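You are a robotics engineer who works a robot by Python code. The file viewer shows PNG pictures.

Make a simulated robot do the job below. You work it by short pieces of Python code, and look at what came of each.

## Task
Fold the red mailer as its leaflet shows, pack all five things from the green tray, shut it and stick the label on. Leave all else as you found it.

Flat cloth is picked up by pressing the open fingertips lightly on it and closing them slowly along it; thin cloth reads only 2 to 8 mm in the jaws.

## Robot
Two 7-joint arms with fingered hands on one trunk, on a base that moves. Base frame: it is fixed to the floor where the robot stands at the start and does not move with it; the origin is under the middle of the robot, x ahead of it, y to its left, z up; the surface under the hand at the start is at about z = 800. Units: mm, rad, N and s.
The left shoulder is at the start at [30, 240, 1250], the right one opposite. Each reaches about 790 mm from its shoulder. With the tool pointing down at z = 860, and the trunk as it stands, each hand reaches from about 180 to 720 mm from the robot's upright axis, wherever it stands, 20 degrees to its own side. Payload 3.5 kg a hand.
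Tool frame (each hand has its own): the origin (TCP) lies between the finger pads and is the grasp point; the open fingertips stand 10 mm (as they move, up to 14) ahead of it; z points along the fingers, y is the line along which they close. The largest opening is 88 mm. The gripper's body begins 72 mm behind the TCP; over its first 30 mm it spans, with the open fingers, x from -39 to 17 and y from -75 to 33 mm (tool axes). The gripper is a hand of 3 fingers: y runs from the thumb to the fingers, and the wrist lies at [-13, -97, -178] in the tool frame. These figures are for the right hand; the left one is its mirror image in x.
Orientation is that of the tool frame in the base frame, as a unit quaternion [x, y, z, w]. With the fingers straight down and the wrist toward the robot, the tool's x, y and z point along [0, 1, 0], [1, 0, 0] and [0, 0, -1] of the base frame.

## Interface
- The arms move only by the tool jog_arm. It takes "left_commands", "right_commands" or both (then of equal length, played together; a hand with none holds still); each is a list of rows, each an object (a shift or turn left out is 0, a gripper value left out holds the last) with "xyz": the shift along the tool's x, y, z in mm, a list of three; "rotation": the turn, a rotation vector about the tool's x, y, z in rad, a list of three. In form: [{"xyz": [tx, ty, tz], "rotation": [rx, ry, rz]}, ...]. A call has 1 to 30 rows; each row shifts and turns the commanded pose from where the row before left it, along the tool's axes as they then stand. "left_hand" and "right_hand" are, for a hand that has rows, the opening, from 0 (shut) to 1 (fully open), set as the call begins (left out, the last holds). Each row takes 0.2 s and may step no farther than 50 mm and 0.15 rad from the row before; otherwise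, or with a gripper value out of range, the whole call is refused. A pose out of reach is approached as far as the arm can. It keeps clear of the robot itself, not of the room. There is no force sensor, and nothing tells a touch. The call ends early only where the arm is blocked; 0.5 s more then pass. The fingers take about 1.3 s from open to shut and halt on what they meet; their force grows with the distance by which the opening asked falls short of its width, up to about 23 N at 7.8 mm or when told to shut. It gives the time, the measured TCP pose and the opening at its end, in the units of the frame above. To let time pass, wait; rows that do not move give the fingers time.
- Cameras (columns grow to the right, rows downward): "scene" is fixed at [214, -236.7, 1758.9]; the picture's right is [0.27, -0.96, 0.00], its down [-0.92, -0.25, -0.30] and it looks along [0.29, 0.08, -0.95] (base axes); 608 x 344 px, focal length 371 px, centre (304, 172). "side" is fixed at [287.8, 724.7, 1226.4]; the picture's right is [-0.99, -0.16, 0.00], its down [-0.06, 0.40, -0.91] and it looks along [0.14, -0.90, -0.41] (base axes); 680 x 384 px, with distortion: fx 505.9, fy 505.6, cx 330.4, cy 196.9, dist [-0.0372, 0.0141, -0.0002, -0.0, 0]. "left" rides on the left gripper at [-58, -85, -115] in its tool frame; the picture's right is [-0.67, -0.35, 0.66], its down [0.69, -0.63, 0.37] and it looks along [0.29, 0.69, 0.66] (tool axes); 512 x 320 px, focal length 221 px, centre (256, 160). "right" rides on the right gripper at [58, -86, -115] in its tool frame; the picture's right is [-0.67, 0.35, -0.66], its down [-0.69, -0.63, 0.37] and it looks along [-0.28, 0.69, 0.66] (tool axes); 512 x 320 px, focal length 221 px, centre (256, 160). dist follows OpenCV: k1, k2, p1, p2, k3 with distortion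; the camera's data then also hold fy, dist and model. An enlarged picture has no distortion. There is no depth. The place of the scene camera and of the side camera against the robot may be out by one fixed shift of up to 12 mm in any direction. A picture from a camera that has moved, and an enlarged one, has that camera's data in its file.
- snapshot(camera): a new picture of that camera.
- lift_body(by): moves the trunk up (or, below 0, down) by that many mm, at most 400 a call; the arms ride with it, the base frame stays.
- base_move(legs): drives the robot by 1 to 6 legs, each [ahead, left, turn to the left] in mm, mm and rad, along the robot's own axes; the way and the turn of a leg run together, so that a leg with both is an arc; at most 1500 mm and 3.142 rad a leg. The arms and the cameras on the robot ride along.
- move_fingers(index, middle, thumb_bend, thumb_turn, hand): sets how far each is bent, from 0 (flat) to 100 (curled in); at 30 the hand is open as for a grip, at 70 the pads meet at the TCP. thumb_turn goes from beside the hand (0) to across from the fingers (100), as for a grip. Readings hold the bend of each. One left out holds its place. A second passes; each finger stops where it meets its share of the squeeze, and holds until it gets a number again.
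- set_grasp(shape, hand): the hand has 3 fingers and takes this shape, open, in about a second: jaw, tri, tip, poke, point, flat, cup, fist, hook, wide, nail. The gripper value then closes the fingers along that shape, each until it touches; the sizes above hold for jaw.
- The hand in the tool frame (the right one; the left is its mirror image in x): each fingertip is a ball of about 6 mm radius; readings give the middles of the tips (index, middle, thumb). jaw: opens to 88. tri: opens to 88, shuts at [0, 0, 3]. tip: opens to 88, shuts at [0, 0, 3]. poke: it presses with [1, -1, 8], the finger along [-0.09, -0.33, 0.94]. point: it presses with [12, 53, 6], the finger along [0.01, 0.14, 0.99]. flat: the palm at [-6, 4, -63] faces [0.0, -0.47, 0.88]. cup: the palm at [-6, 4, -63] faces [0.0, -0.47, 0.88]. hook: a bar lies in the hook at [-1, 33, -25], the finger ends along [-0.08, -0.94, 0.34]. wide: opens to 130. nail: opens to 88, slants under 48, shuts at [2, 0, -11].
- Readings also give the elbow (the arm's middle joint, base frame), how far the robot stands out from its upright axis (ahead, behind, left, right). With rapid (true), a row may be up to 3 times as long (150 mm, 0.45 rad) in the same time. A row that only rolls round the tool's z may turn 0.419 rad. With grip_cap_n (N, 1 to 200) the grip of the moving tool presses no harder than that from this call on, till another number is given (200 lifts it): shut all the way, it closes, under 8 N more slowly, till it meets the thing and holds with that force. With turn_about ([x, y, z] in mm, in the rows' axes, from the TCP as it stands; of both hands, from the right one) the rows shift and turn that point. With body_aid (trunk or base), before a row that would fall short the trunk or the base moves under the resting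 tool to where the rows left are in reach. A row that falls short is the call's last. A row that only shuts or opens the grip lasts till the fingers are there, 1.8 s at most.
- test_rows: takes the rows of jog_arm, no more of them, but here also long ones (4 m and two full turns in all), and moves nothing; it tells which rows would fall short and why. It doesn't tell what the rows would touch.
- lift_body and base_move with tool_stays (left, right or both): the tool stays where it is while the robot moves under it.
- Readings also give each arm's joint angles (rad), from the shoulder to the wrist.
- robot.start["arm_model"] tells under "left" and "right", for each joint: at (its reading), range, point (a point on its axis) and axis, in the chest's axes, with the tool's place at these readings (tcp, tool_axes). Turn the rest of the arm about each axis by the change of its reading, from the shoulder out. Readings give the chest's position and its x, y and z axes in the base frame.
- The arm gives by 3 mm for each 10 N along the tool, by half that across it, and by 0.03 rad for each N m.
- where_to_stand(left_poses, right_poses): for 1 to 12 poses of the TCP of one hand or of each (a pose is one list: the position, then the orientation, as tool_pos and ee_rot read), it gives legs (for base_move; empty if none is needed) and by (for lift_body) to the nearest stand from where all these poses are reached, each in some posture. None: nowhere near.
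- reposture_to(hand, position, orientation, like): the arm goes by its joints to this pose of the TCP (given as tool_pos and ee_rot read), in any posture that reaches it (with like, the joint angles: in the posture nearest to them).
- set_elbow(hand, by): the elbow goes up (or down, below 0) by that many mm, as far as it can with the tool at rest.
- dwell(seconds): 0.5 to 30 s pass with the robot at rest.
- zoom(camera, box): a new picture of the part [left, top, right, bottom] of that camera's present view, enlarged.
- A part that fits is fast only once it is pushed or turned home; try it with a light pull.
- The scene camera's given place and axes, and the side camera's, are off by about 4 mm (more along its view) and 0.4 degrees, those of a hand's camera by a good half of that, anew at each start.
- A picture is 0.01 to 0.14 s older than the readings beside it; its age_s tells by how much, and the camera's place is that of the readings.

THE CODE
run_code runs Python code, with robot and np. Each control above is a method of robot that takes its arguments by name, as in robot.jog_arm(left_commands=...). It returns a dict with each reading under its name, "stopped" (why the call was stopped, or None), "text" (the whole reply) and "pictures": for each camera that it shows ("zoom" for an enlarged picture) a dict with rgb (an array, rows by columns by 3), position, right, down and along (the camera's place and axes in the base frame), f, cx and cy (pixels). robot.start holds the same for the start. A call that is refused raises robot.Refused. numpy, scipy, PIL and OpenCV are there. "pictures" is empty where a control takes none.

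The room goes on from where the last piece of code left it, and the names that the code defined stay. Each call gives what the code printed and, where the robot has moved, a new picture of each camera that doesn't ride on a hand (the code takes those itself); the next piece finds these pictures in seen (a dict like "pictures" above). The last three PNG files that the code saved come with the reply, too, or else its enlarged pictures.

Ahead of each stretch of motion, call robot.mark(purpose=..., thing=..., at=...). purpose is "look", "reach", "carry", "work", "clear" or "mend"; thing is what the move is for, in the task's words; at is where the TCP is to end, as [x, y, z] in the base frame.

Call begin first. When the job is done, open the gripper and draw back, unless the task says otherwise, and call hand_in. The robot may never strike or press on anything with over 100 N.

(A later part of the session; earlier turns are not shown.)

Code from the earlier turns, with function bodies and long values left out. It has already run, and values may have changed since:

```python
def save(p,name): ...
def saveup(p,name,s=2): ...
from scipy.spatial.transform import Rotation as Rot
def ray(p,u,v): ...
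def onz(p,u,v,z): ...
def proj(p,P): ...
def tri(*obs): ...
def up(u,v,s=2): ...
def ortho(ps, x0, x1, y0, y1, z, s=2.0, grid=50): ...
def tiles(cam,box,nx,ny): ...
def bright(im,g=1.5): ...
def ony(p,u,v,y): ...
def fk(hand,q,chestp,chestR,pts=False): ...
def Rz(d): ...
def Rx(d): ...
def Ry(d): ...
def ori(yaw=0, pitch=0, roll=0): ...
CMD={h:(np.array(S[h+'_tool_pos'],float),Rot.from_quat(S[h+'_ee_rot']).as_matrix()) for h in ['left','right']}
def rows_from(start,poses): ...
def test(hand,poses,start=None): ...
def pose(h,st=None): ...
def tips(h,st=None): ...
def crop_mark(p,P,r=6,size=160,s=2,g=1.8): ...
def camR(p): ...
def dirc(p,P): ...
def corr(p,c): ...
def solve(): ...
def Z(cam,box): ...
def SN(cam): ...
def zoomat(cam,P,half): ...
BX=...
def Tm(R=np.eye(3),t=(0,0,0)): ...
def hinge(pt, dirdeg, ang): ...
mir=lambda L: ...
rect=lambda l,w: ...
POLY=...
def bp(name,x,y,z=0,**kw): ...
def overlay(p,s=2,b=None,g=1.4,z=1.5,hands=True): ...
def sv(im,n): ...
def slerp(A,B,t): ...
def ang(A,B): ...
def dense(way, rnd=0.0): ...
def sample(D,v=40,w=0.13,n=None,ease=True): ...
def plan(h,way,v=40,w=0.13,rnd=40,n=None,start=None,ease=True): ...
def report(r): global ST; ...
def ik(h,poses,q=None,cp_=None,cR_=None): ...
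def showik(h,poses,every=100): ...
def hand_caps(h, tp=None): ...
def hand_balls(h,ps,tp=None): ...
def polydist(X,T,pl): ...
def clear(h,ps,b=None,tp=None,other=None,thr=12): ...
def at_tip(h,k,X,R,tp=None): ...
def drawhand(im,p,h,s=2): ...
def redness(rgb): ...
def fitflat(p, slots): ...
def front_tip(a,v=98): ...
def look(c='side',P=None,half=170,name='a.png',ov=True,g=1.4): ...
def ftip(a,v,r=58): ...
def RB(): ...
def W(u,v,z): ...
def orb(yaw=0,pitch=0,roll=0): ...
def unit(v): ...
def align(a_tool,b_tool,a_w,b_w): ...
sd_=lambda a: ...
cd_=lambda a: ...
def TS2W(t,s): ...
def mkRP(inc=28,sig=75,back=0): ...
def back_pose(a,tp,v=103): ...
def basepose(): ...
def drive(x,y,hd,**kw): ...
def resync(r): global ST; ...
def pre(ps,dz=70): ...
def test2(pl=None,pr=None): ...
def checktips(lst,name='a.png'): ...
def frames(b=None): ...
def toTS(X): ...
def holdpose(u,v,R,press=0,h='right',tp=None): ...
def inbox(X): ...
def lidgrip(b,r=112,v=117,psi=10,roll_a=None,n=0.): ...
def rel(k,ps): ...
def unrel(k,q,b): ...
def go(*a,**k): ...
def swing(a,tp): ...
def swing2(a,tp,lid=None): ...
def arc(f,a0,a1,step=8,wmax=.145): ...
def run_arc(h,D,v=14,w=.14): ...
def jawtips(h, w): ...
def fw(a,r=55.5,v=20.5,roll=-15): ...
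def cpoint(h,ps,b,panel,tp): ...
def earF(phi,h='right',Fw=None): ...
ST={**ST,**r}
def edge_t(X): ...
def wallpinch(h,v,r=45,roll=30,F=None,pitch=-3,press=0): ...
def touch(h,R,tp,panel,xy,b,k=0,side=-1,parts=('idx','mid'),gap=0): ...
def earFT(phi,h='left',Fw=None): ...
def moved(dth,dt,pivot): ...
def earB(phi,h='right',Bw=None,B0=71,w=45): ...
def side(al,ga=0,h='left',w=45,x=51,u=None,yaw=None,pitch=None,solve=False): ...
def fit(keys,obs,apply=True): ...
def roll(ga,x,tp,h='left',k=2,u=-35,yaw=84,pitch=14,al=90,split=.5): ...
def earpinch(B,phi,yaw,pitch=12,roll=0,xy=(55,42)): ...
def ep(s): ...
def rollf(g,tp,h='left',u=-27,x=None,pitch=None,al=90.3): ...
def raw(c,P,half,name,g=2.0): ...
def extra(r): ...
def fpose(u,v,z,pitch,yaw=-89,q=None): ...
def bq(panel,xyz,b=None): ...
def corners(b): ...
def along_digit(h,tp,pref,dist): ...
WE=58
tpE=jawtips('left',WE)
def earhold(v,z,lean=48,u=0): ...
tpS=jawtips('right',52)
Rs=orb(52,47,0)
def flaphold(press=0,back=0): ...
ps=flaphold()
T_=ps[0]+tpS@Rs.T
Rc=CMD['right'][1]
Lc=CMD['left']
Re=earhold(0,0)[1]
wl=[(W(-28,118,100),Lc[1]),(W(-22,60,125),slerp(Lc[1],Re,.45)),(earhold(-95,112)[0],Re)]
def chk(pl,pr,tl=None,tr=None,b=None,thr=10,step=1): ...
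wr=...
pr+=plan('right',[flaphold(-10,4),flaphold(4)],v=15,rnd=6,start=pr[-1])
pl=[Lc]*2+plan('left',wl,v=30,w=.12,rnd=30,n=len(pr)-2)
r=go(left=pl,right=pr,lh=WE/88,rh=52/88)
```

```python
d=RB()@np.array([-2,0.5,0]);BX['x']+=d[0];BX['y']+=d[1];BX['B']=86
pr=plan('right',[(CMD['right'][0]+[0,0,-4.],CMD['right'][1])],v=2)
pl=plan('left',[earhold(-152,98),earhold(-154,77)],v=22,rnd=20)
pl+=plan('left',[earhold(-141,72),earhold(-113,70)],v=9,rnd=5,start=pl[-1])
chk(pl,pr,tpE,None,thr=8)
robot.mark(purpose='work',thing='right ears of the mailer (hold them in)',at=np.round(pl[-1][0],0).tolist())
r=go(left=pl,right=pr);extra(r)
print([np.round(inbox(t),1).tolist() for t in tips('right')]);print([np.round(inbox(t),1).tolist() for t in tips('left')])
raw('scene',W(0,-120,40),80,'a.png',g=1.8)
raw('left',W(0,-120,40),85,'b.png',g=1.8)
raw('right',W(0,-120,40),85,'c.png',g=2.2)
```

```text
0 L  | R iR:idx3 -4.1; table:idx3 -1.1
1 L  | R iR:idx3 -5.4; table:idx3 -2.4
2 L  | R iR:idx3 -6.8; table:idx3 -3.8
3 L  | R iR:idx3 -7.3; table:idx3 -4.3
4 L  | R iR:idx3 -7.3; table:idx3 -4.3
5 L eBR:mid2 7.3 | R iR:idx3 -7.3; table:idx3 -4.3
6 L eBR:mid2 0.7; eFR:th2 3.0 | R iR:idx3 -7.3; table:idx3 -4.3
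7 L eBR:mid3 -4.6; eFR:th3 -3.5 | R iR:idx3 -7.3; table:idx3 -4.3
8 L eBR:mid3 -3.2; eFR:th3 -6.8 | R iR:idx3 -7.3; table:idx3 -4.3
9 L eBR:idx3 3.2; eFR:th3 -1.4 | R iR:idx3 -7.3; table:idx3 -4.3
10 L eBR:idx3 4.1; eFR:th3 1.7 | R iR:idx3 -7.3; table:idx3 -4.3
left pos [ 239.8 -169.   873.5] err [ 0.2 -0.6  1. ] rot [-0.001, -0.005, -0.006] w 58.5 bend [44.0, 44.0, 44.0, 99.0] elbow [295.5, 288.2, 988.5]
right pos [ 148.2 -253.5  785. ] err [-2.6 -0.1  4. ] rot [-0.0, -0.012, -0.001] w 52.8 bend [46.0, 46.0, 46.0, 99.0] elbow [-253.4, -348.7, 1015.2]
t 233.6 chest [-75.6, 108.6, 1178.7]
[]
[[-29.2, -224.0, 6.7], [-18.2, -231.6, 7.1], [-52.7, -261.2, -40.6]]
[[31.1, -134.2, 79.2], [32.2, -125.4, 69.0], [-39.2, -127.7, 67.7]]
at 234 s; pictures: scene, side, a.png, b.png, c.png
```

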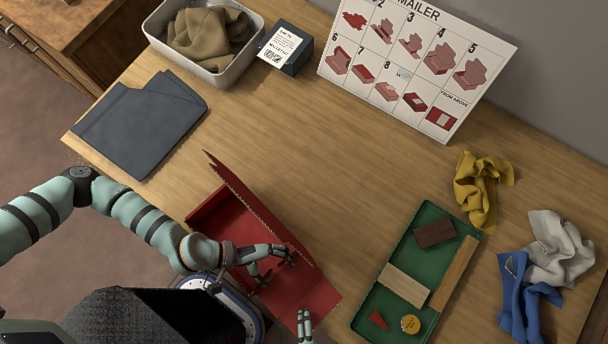

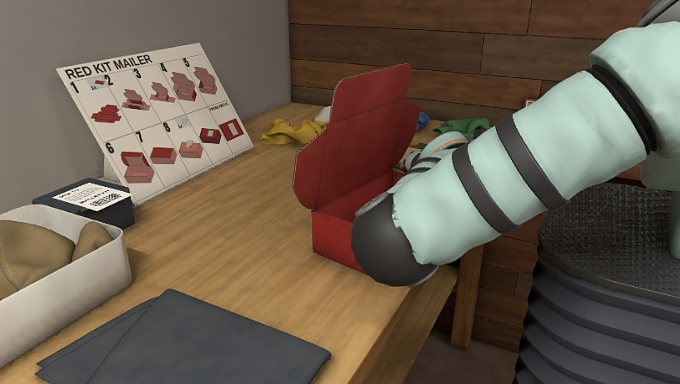

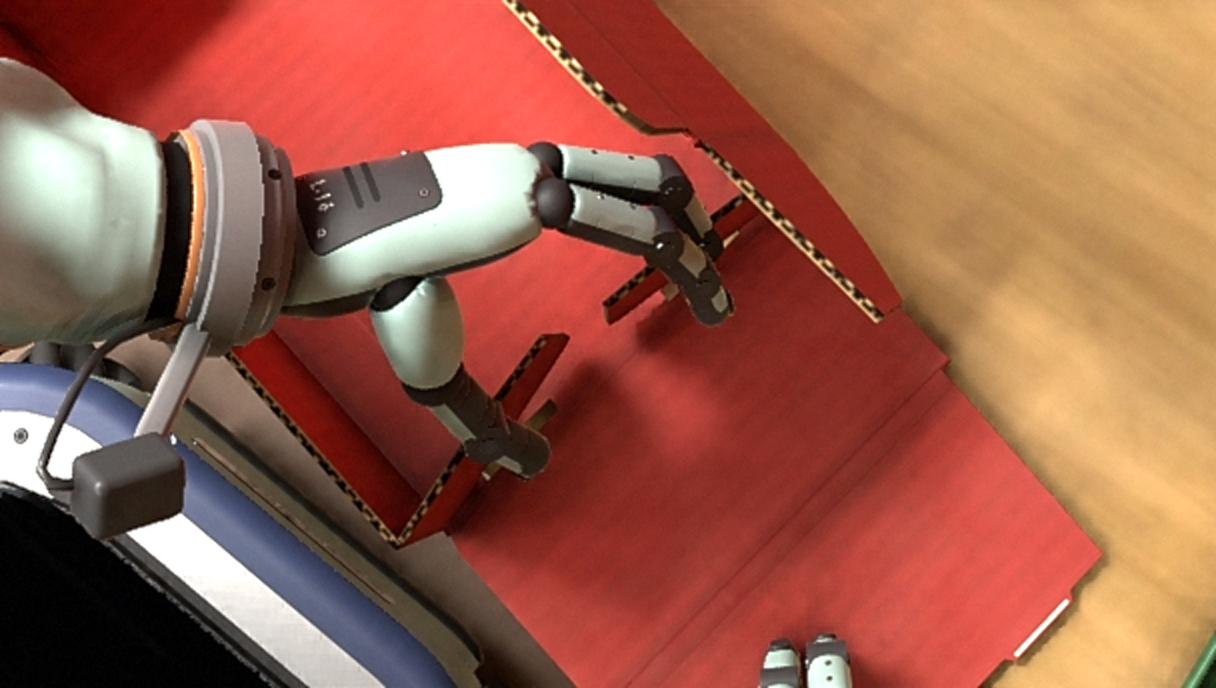

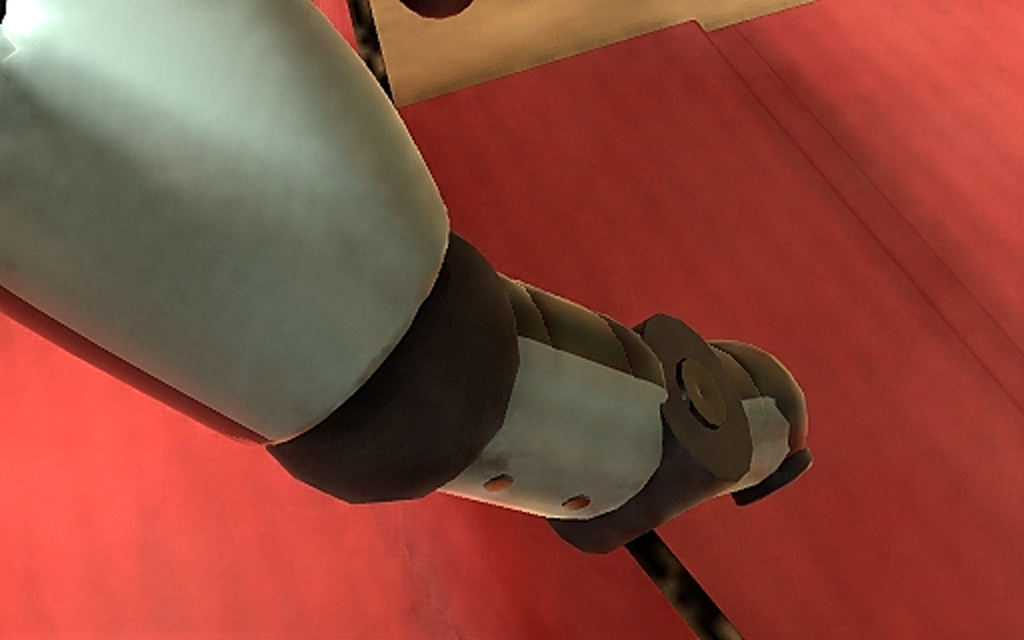

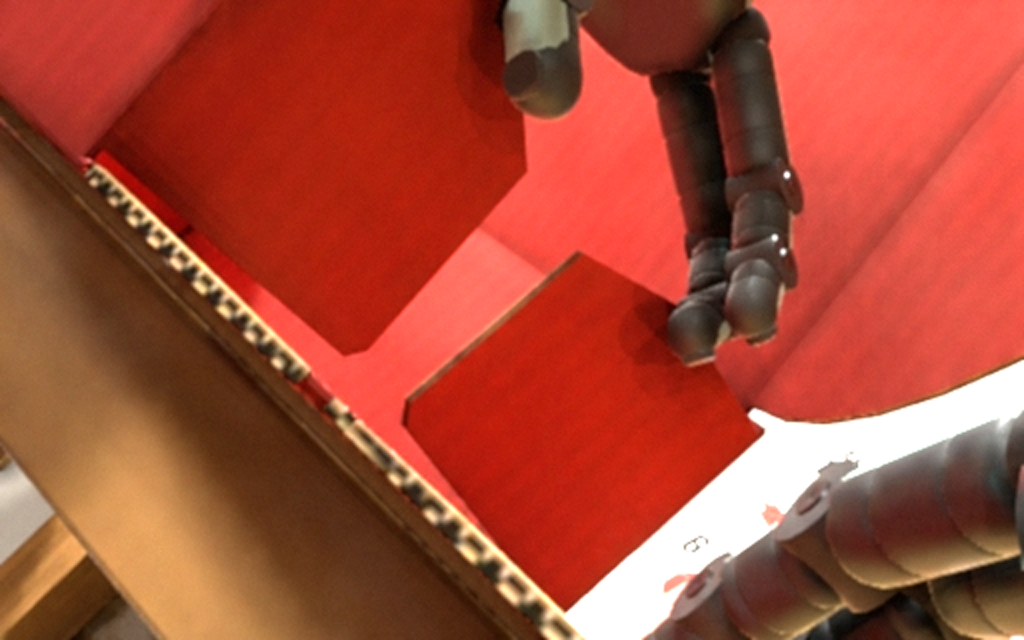

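```python
pl=plan('left',[earhold(-114,63)],v=2.5)
robot.mark(purpose='work',thing='right ears of the mailer (hold them in)',at=np.round(pl[-1][0],0).tolist())
r=go(left=pl);extra(r)
print([np.round(inbox(t),1).tolist() for t in tips('left')])
raw('scene',W(0,-120,40),80,'a.png',g=1.8)
raw('right',W(0,-120,40),85,'c.png',g=2.2)
```

```text
left pos [ 238.7 -168.2  867.2] err [-0.4  1.1  1.7] rot [0.0, -0.007, -0.004] w 57.1 bend [44.0, 43.0, 45.0, 100.0] elbow [294.9, 289.7, 987.2]
right pos [ 148.2 -253.5  785.2] err [-2.6 -0.1  4.2] rot [-0.0, -0.012, -0.001] w 52.1 bend [46.0, 46.0, 46.0, 99.0] elbow [-253.4, -348.7, 1015.2]
t 234.8 chest [-75.7, 108.7, 1178.6]
[]
[[29.8, -134.0, 72.9], [32.8, -125.4, 63.6], [-39.6, -124.3, 61.2]]
at 235 s; pictures: scene, side, a.png, c.png
```

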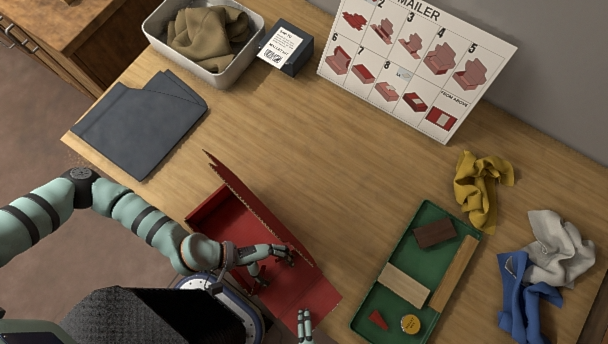

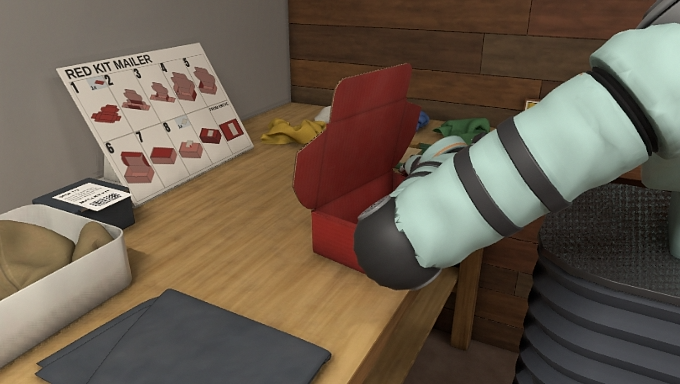

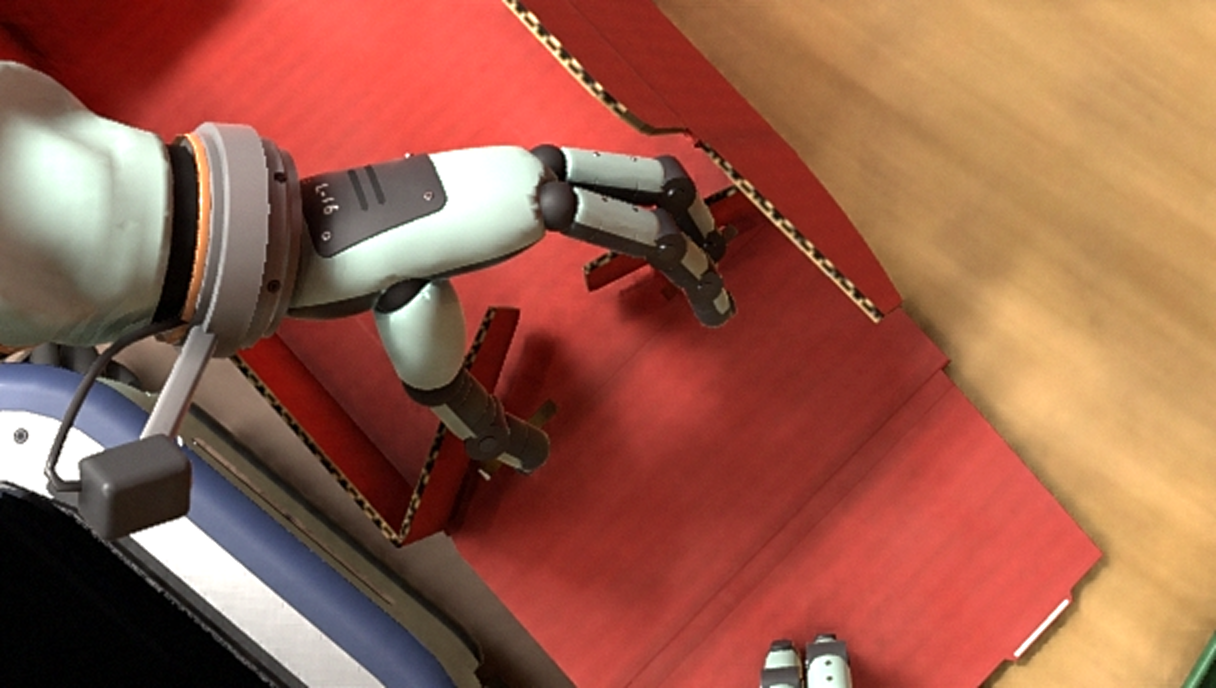

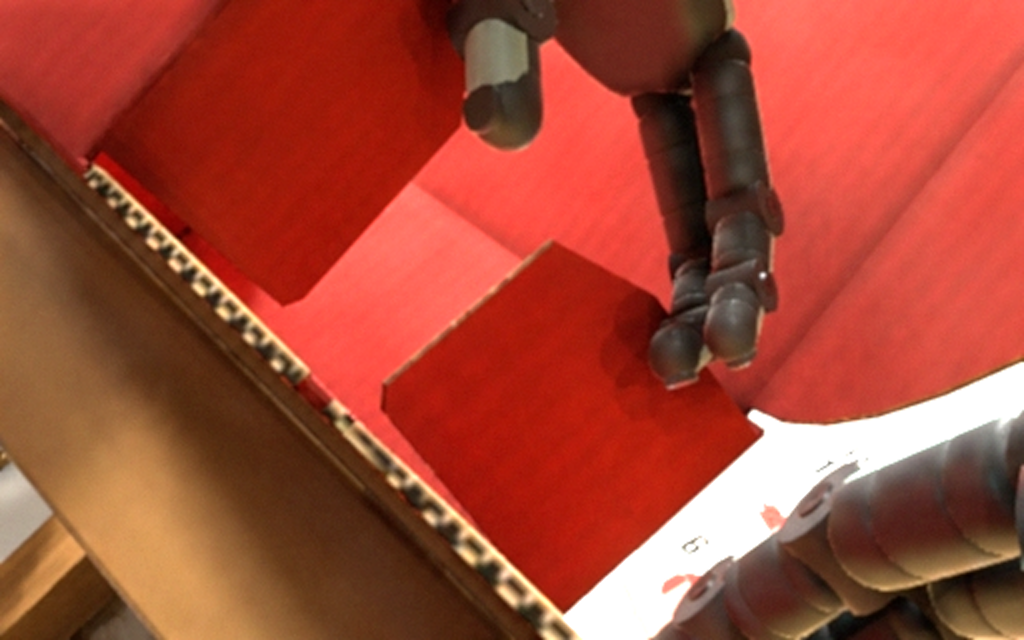

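```python
tgt=earhold(-117,61.5,lean=67)
pl=plan('left',[earhold(-117,66,lean=60),tgt],v=4,w=.07,rnd=3)
chk(pl[-1:],None,tpE,None,b=dict(eBR=108,eFR=108,F=90,B=90),thr=25)
q=ik('left',pl);print(np.round(q[-1][1]),np.round(q[-1][2]),np.round(q[-1][0],2));print(test2(pl,None))
robot.mark(purpose='work',thing='right ears of the mailer (hold them in)',at=np.round(pl[-1][0],0).tolist())
r=go(left=pl);extra(r)
print([np.round(inbox(t),1).tolist() for t in tips('left')])
raw('scene',W(0,-120,40),80,'a.png',g=1.8)
raw('right',W(0,-120,40),85,'c.png',g=2.2)
```

```text
0 L F:wrist -7.7; B:mid1 24.2; lid:mid1 22.9; eBR:mid2 -6.1; eFR:th2 -5.8 | R 
[243. 314. 938.] [237.  28. 913.] [ 0.7  0.4 -1.1  1.7 -0.1 -0.4  2.2]
every row is in reach
left pos [ 240.5 -169.8  869.3] err [2.1 0.7 1.2] rot [0.0, -0.013, -0.002] w 45.3 bend [50.0, 46.0, 50.0, 99.0] elbow [248.5, 314.4, 938.7]
right pos [ 148.4 -253.4  785.3] err [-2.4 -0.   4.3] rot [-0.0, -0.012, -0.001] w 52.0 bend [47.0, 46.0, 46.0, 99.0] elbow [-253.4, -348.7, 1015.2]
t 236.7 chest [-75.9, 109.0, 1178.3]
[]
[[25.0, -132.5, 76.1], [31.2, -126.9, 65.1], [-27.6, -129.4, 66.1]]
at 237 s; pictures: scene, side, a.png, c.png
```

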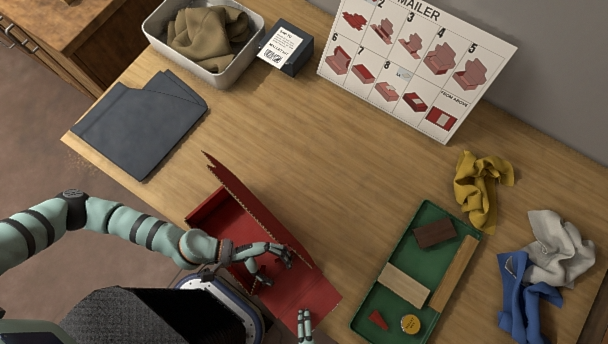

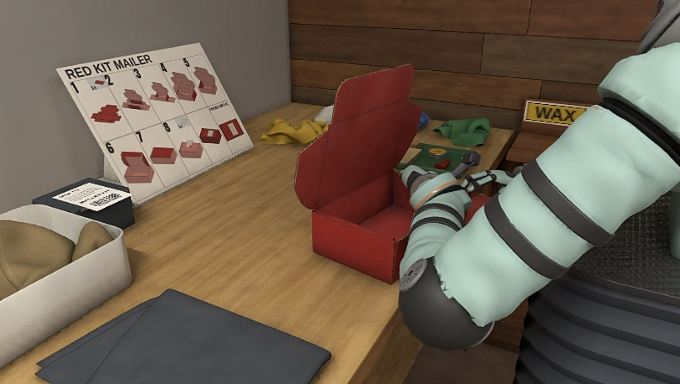

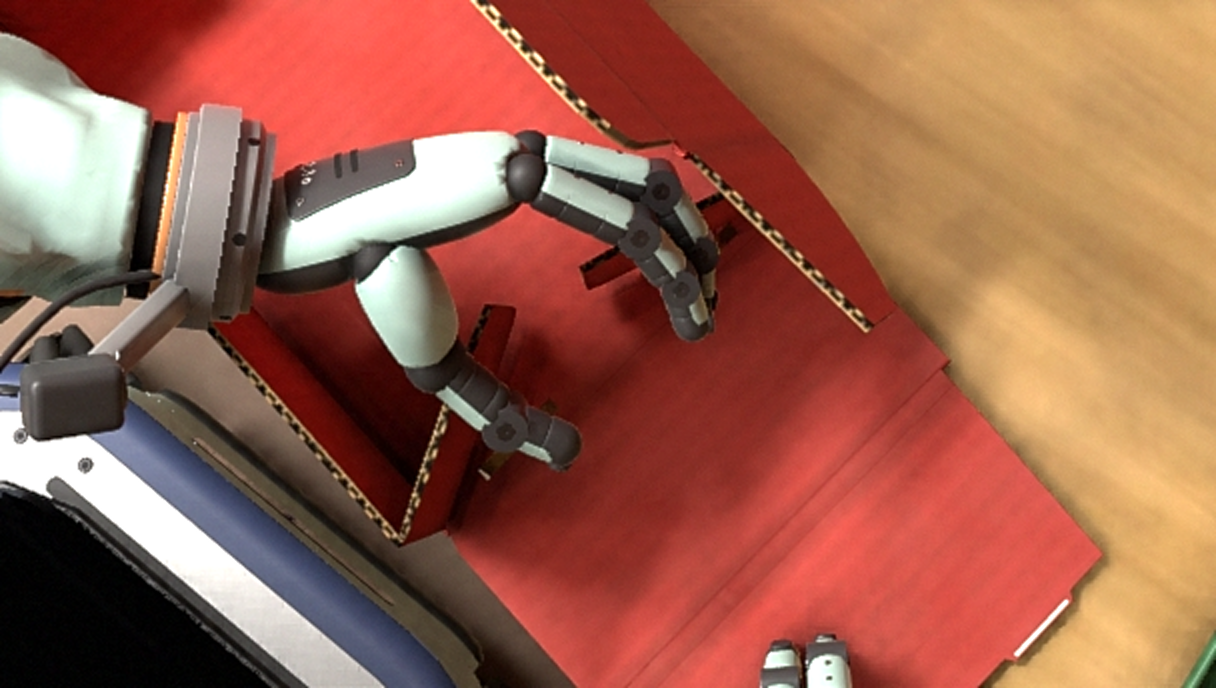

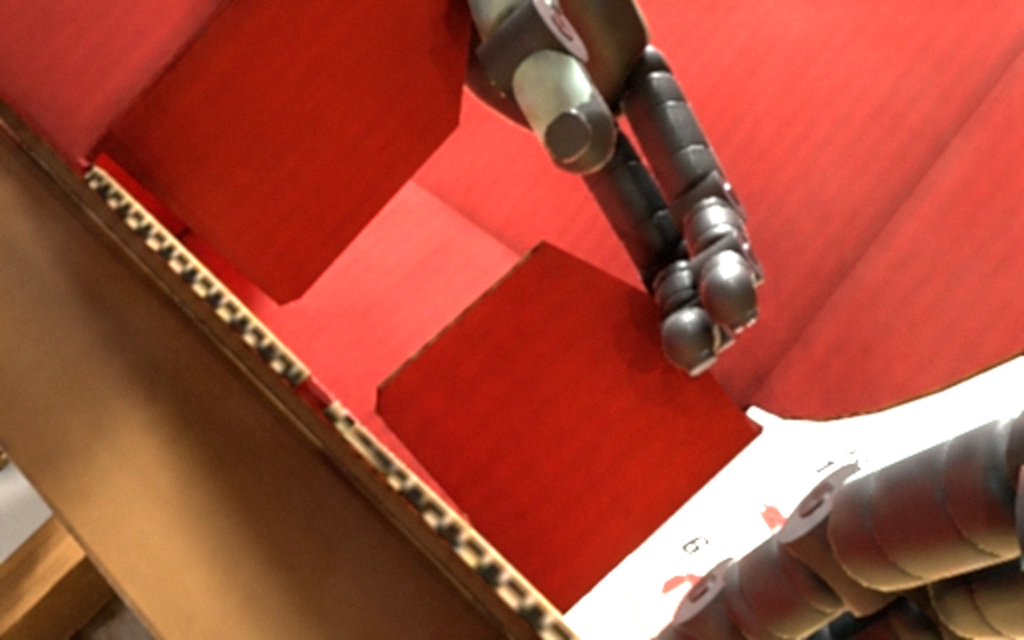

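```python
raw('side',W(-80,0,80),110,'a.png',g=1.5)
look('right',None,None,name='b.png',ov=False,g=1.8)
X,r_,N=hand_balls('left',pose('left'));d=polydist(X,frames()['F'],POLY['F'])-r_
for nm in('wrist','ring'):
    i=np.where(N==nm)[0];j=i[np.argmin(d[i])];print(nm,round(d[j],1),np.round(inbox(X[j])))
print(ST['left_fingertips'])
```

```text
wrist -6.6 [-81.  18. 106.]
ring -4.1 [-80.   1.  78.]
[[-4.6, 27.7, 3.6], [8.5, 32.1, 3.0], [-1.9, -25.9, 2.7]]
at 237 s; pictures: a.png, b.png
```

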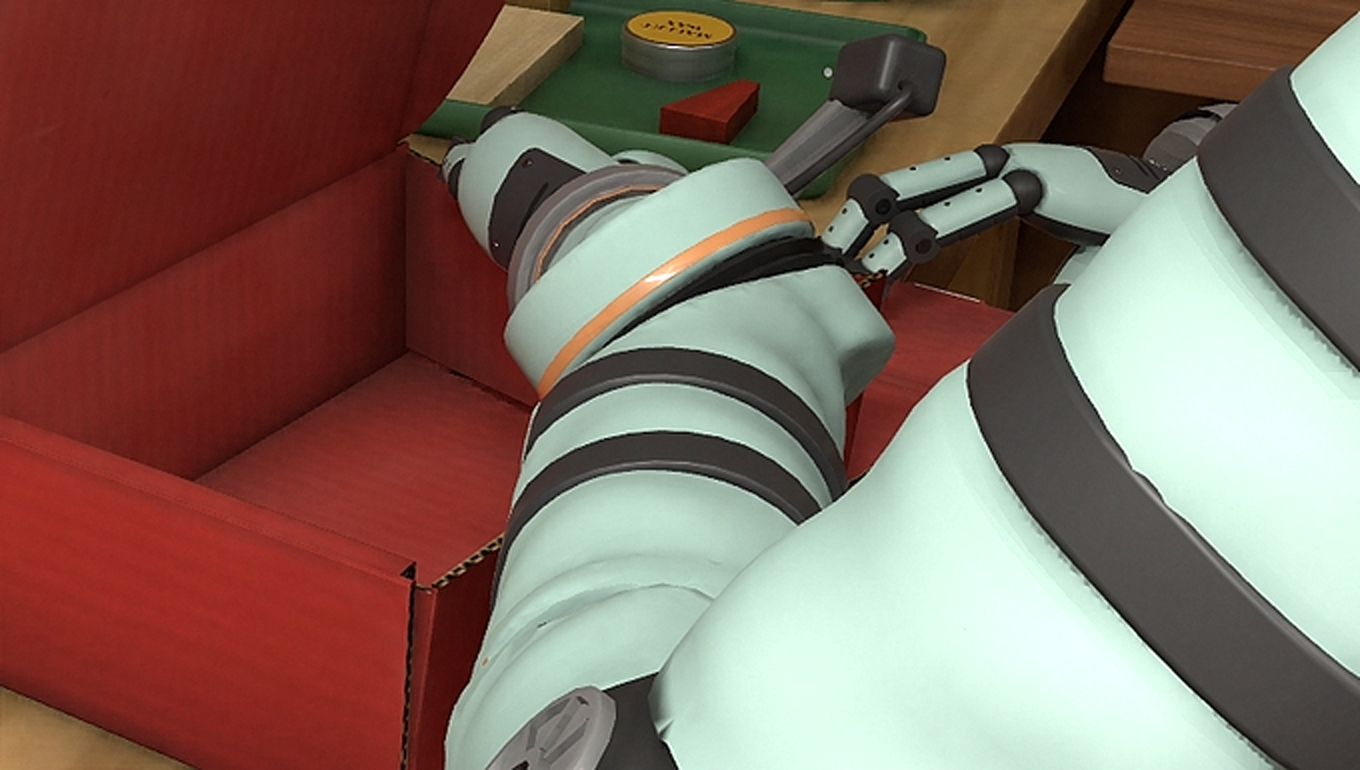

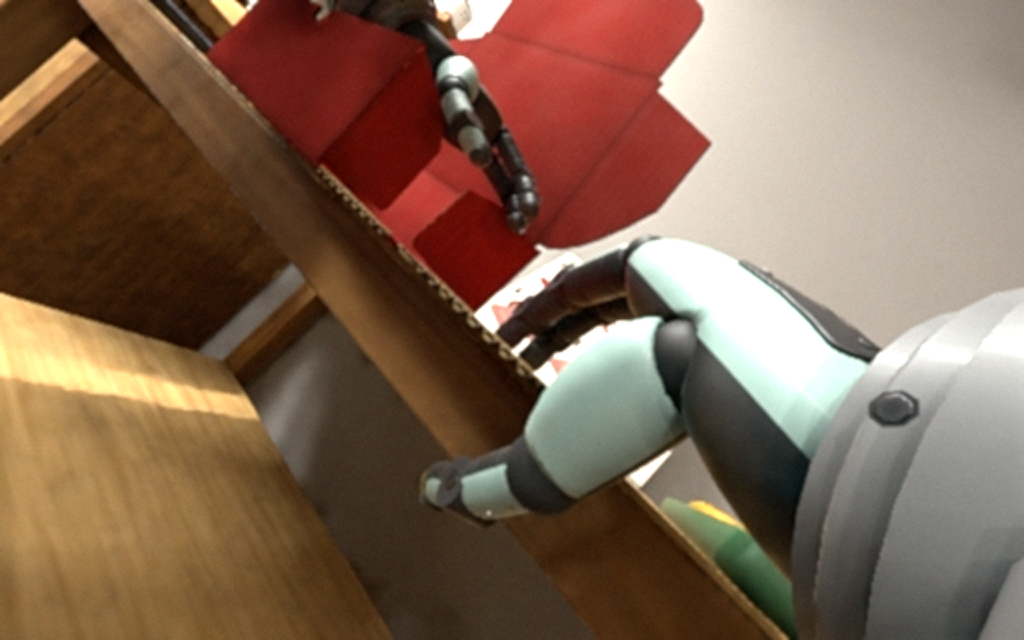

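```python
raw('right',W(-83,-5,72),55,'a.png',g=2.2)
print(ST['left_ee_rot'],Rot.from_matrix(CMD['left'][1]).as_quat())
```

```text
[0.748, 0.373, -0.446, 0.321] [ 0.7  0.4 -0.5  0.3]
at 237 s; pictures: a.png
```

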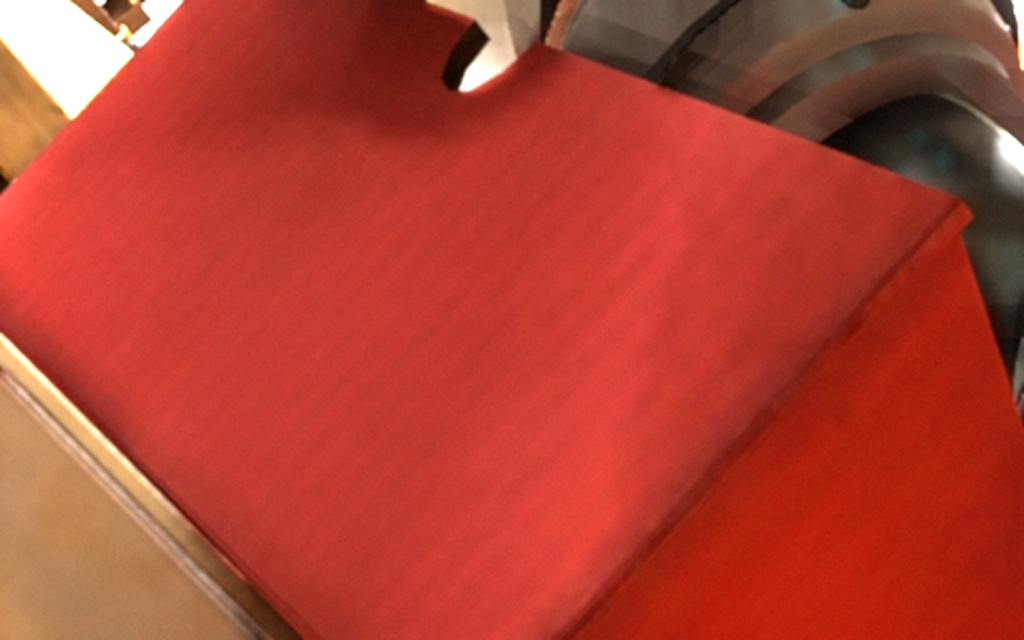

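```python
def sideR(al,w=52):
    return side(al,h='right',w=w,x=np.interp(al,[0,30],[57,51]),u=np.interp(al,[10,70],[-51,-36]),yaw=np.interp(al,[5,85],[52,84]),pitch=np.interp(al,[5,90],[47,16]))
way=[sideR(a)[0] for a in (0,8,16,25)]
pr=plan('right',way,v=16,w=.1,rnd=10)
for a in(0,25,50,65,72): print(a,clear('right',sideR(a)[0],{**sideR(a)[1],'eFR':120,'eBR':110},tpS,other=('left',pose('left'),None),thr=25),'| L',clear('left',pose('left'),{**sideR(a)[1],'eFR':120,'eBR':110},thr=15))
robot.mark(purpose='work',thing='right side wall of the mailer (raise it)',at=np.round(pr[-1][0],0).tolist())
r=go(right=pr);extra(r)
BX.update(oR=25,eFR=122,eBR=111)
look('scene',W(0,-120,40),110,'a.png',g=1.8)
look('right',None,None,name='b.png',g=1.6)
```

```text
0 iR:th3 -6.9 | L F:wrist -6.6; eBR:mid2 -5.5; eFR:th2 -0.1
25 iR:th2 -8.4 | L F:wrist -6.6; eBR:mid2 -5.5; eFR:th2 -0.1
50 iR:th2 -2.6 | L F:wrist -6.6; eBR:mid2 -5.5; eFR:th2 -0.1
65 iR:th3 -0.1 | L F:wrist -6.6; eBR:mid2 -5.5; eFR:th2 -0.1; oR:th3 13.3
72 iR:th3 -0.1 | L F:wrist -6.6; eBR:mid2 -5.5; eFR:th2 -0.1; oR:th3 5.7; sR:idx3 6.0; iR:idx3 7.4
left pos [ 240.6 -170.3  869. ] err [2.2 0.2 0.9] rot [0.001, -0.015, -0.001] w 57.8 bend [44.0, 44.0, 44.0, 99.0] elbow [243.7, 316.4, 936.8]
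right pos [ 159.  -238.3  873.9] err [-2.1  0.4 -0.1] rot [0.003, -0.002, 0.002] w 51.8 bend [46.0, 47.0, 46.0, 99.0] elbow [-237.3, -398.8, 1099.4]
t 239.6 chest [-76.5, 108.1, 1179.1]
[]
at 240 s; pictures: scene, side, a.png, b.png
```

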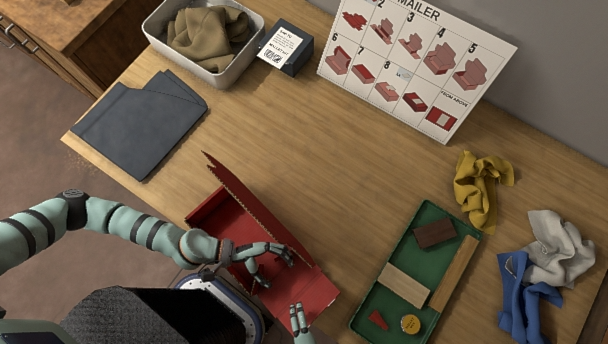

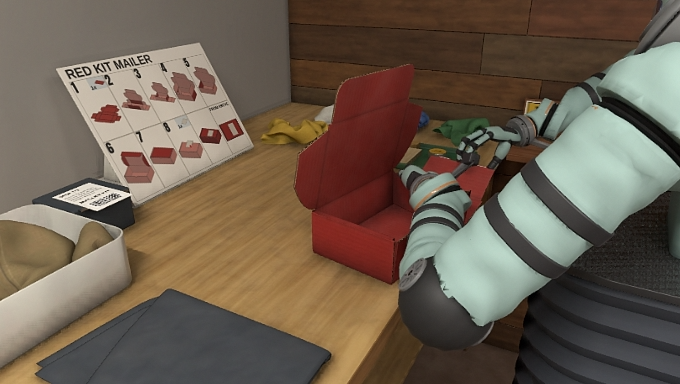

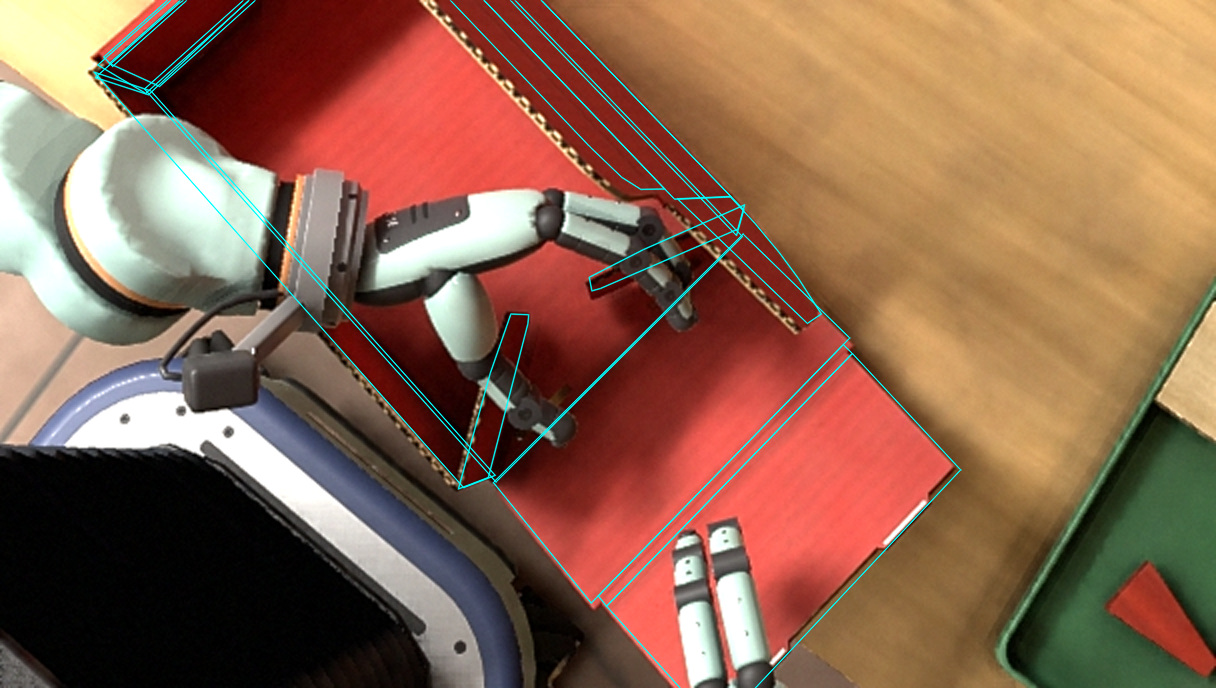

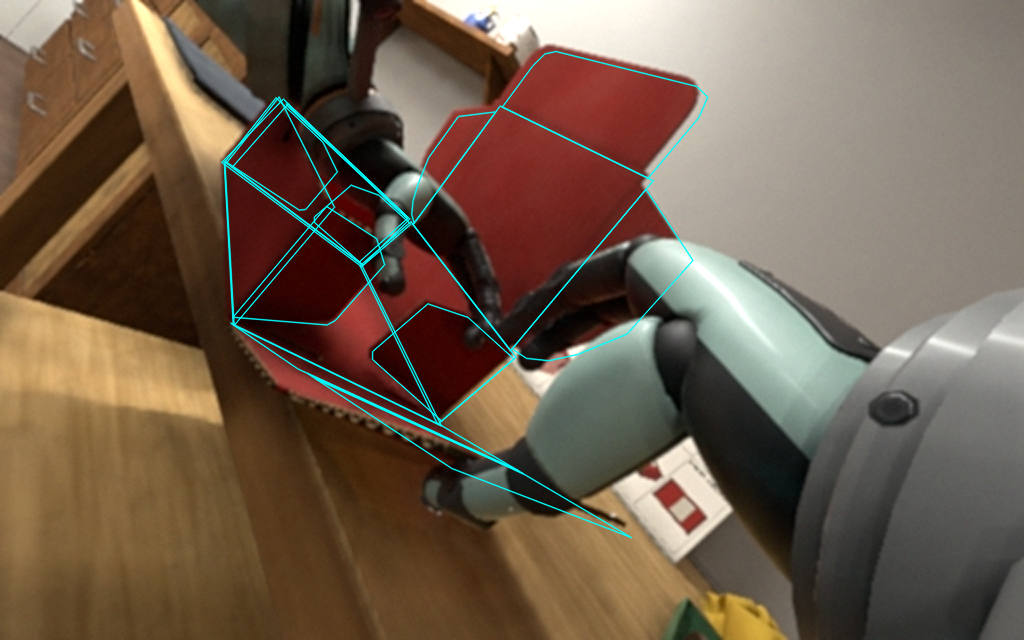

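```python
def sideR(al,ga=0,w=52):
    a=al+ga*.45
    return side(al,ga,h='right',w=w,x=51,u=np.interp(a,[10,70],[-51,-36]),yaw=np.interp(a,[5,85],[52,84]),pitch=np.interp(a,[5,90],[47,16]))
S=[sideR(a,g) for a,g in((28,18),(42,20),(56,22),(69,22))]
for ps,b in S: print(clear('right',ps,{**b},tpS,other=('left',pose('left'),None),thr=25),'| L',clear('left',pose('left'),b,thr=15))
pr=plan('right',[s[0] for s in S],v=18,w=.1,rnd=15)
print(len(pr),test2(None,pr))
robot.mark(purpose='work',thing='right side wall of the mailer (raise it)',at=np.round(pr[-1][0],0).tolist())
r=go(right=pr);extra(r)
BX.update(S[-1][1])
look('scene',W(0,-120,40),110,'a.png',g=1.8)
look('right',None,None,name='b.png',g=1.6)
look('left',None,None,name='c.png',g=1.6)
```

```text
iR:th2 -2.7 | L F:wrist -6.8; eBR:mid2 -4.9; eFR:th2 -0.7
iR:th3 -0.1 | L F:wrist -6.8; eBR:mid2 -4.9; eFR:th2 -0.7
iR:th3 -0.1 | L F:wrist -6.8; eBR:mid2 -4.9; eFR:th2 -0.7
iR:th3 -0.1 | L F:wrist -6.8; eBR:mid2 -4.9; eFR:th2 -0.7; oR:th3 7.4; sR:idx3 9.1; iR:idx3 9.2
8 every row is in reach
left pos [ 240.7 -169.4  868.4] err [2.3 1.1 0.3] rot [0.006, -0.011, -0.004] w 58.2 bend [44.0, 44.0, 44.0, 99.0] elbow [245.0, 317.7, 941.3]
right pos [ 211.  -157.6  943.1] err [-2.9 -1.4  0.6] rot [0.001, 0.005, 0.001] w 53.4 bend [46.0, 47.0, 45.0, 100.0] elbow [-64.2, -426.6, 1244.8]
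t 241.7 chest [-73.1, 107.2, 1178.6]
[]
at 242 s; pictures: scene, side, a.png, b.png, c.png
```

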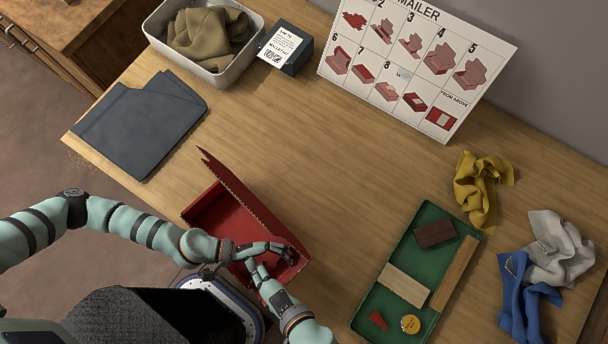

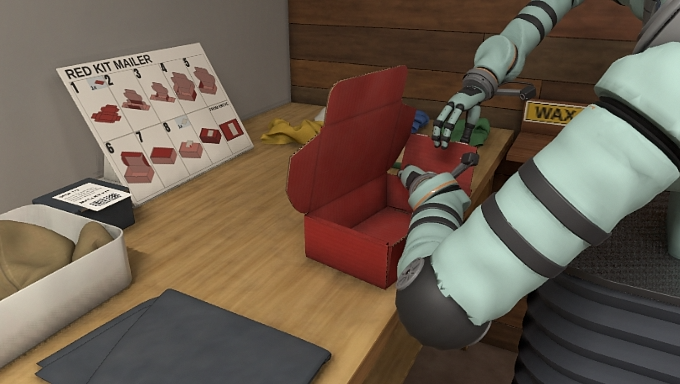

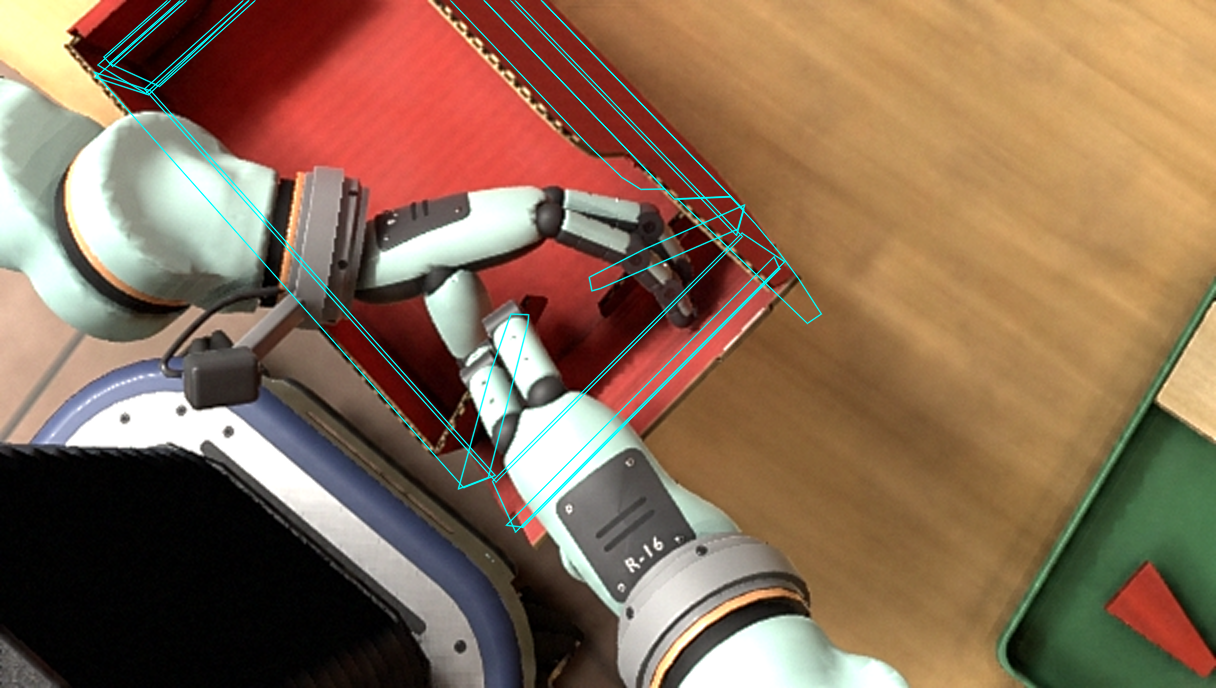

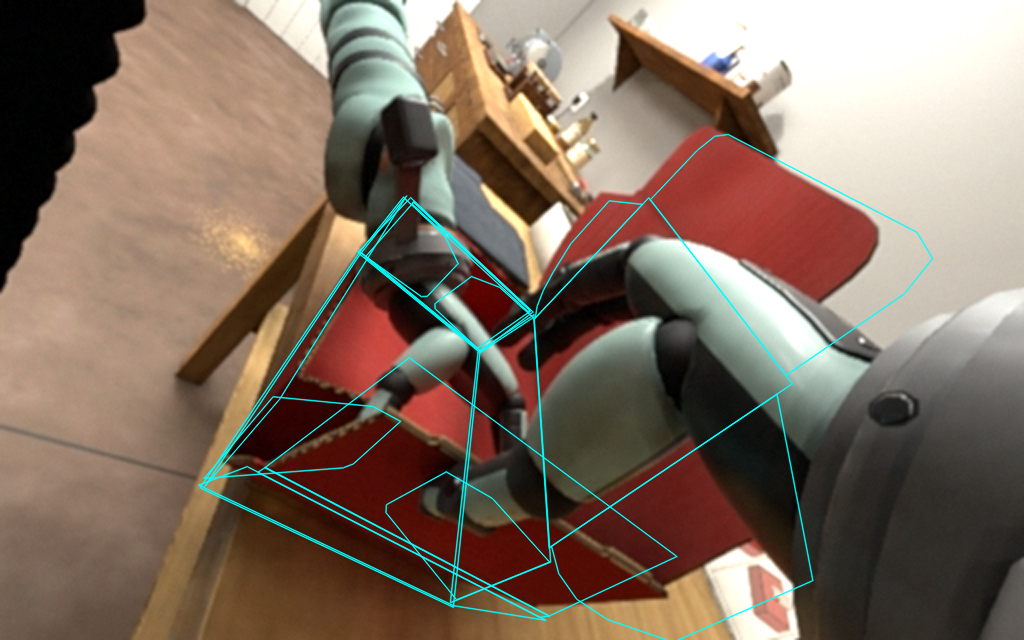

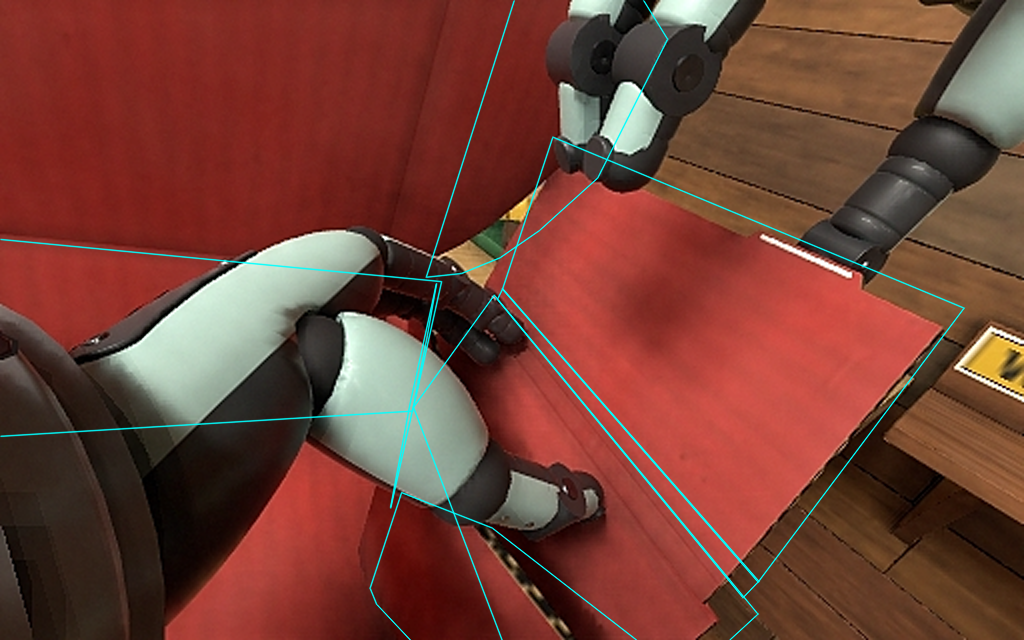

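```python
raw('scene',W(-40,0,60),150,'a.png',g=1.8)
raw('side',W(20,40,80),190,'d.png',g=1.5)
raw('right',W(-60,-130,50),75,'e.png',g=2.2)
```

```text
at 242 s; pictures: a.png, d.png, e.png
```

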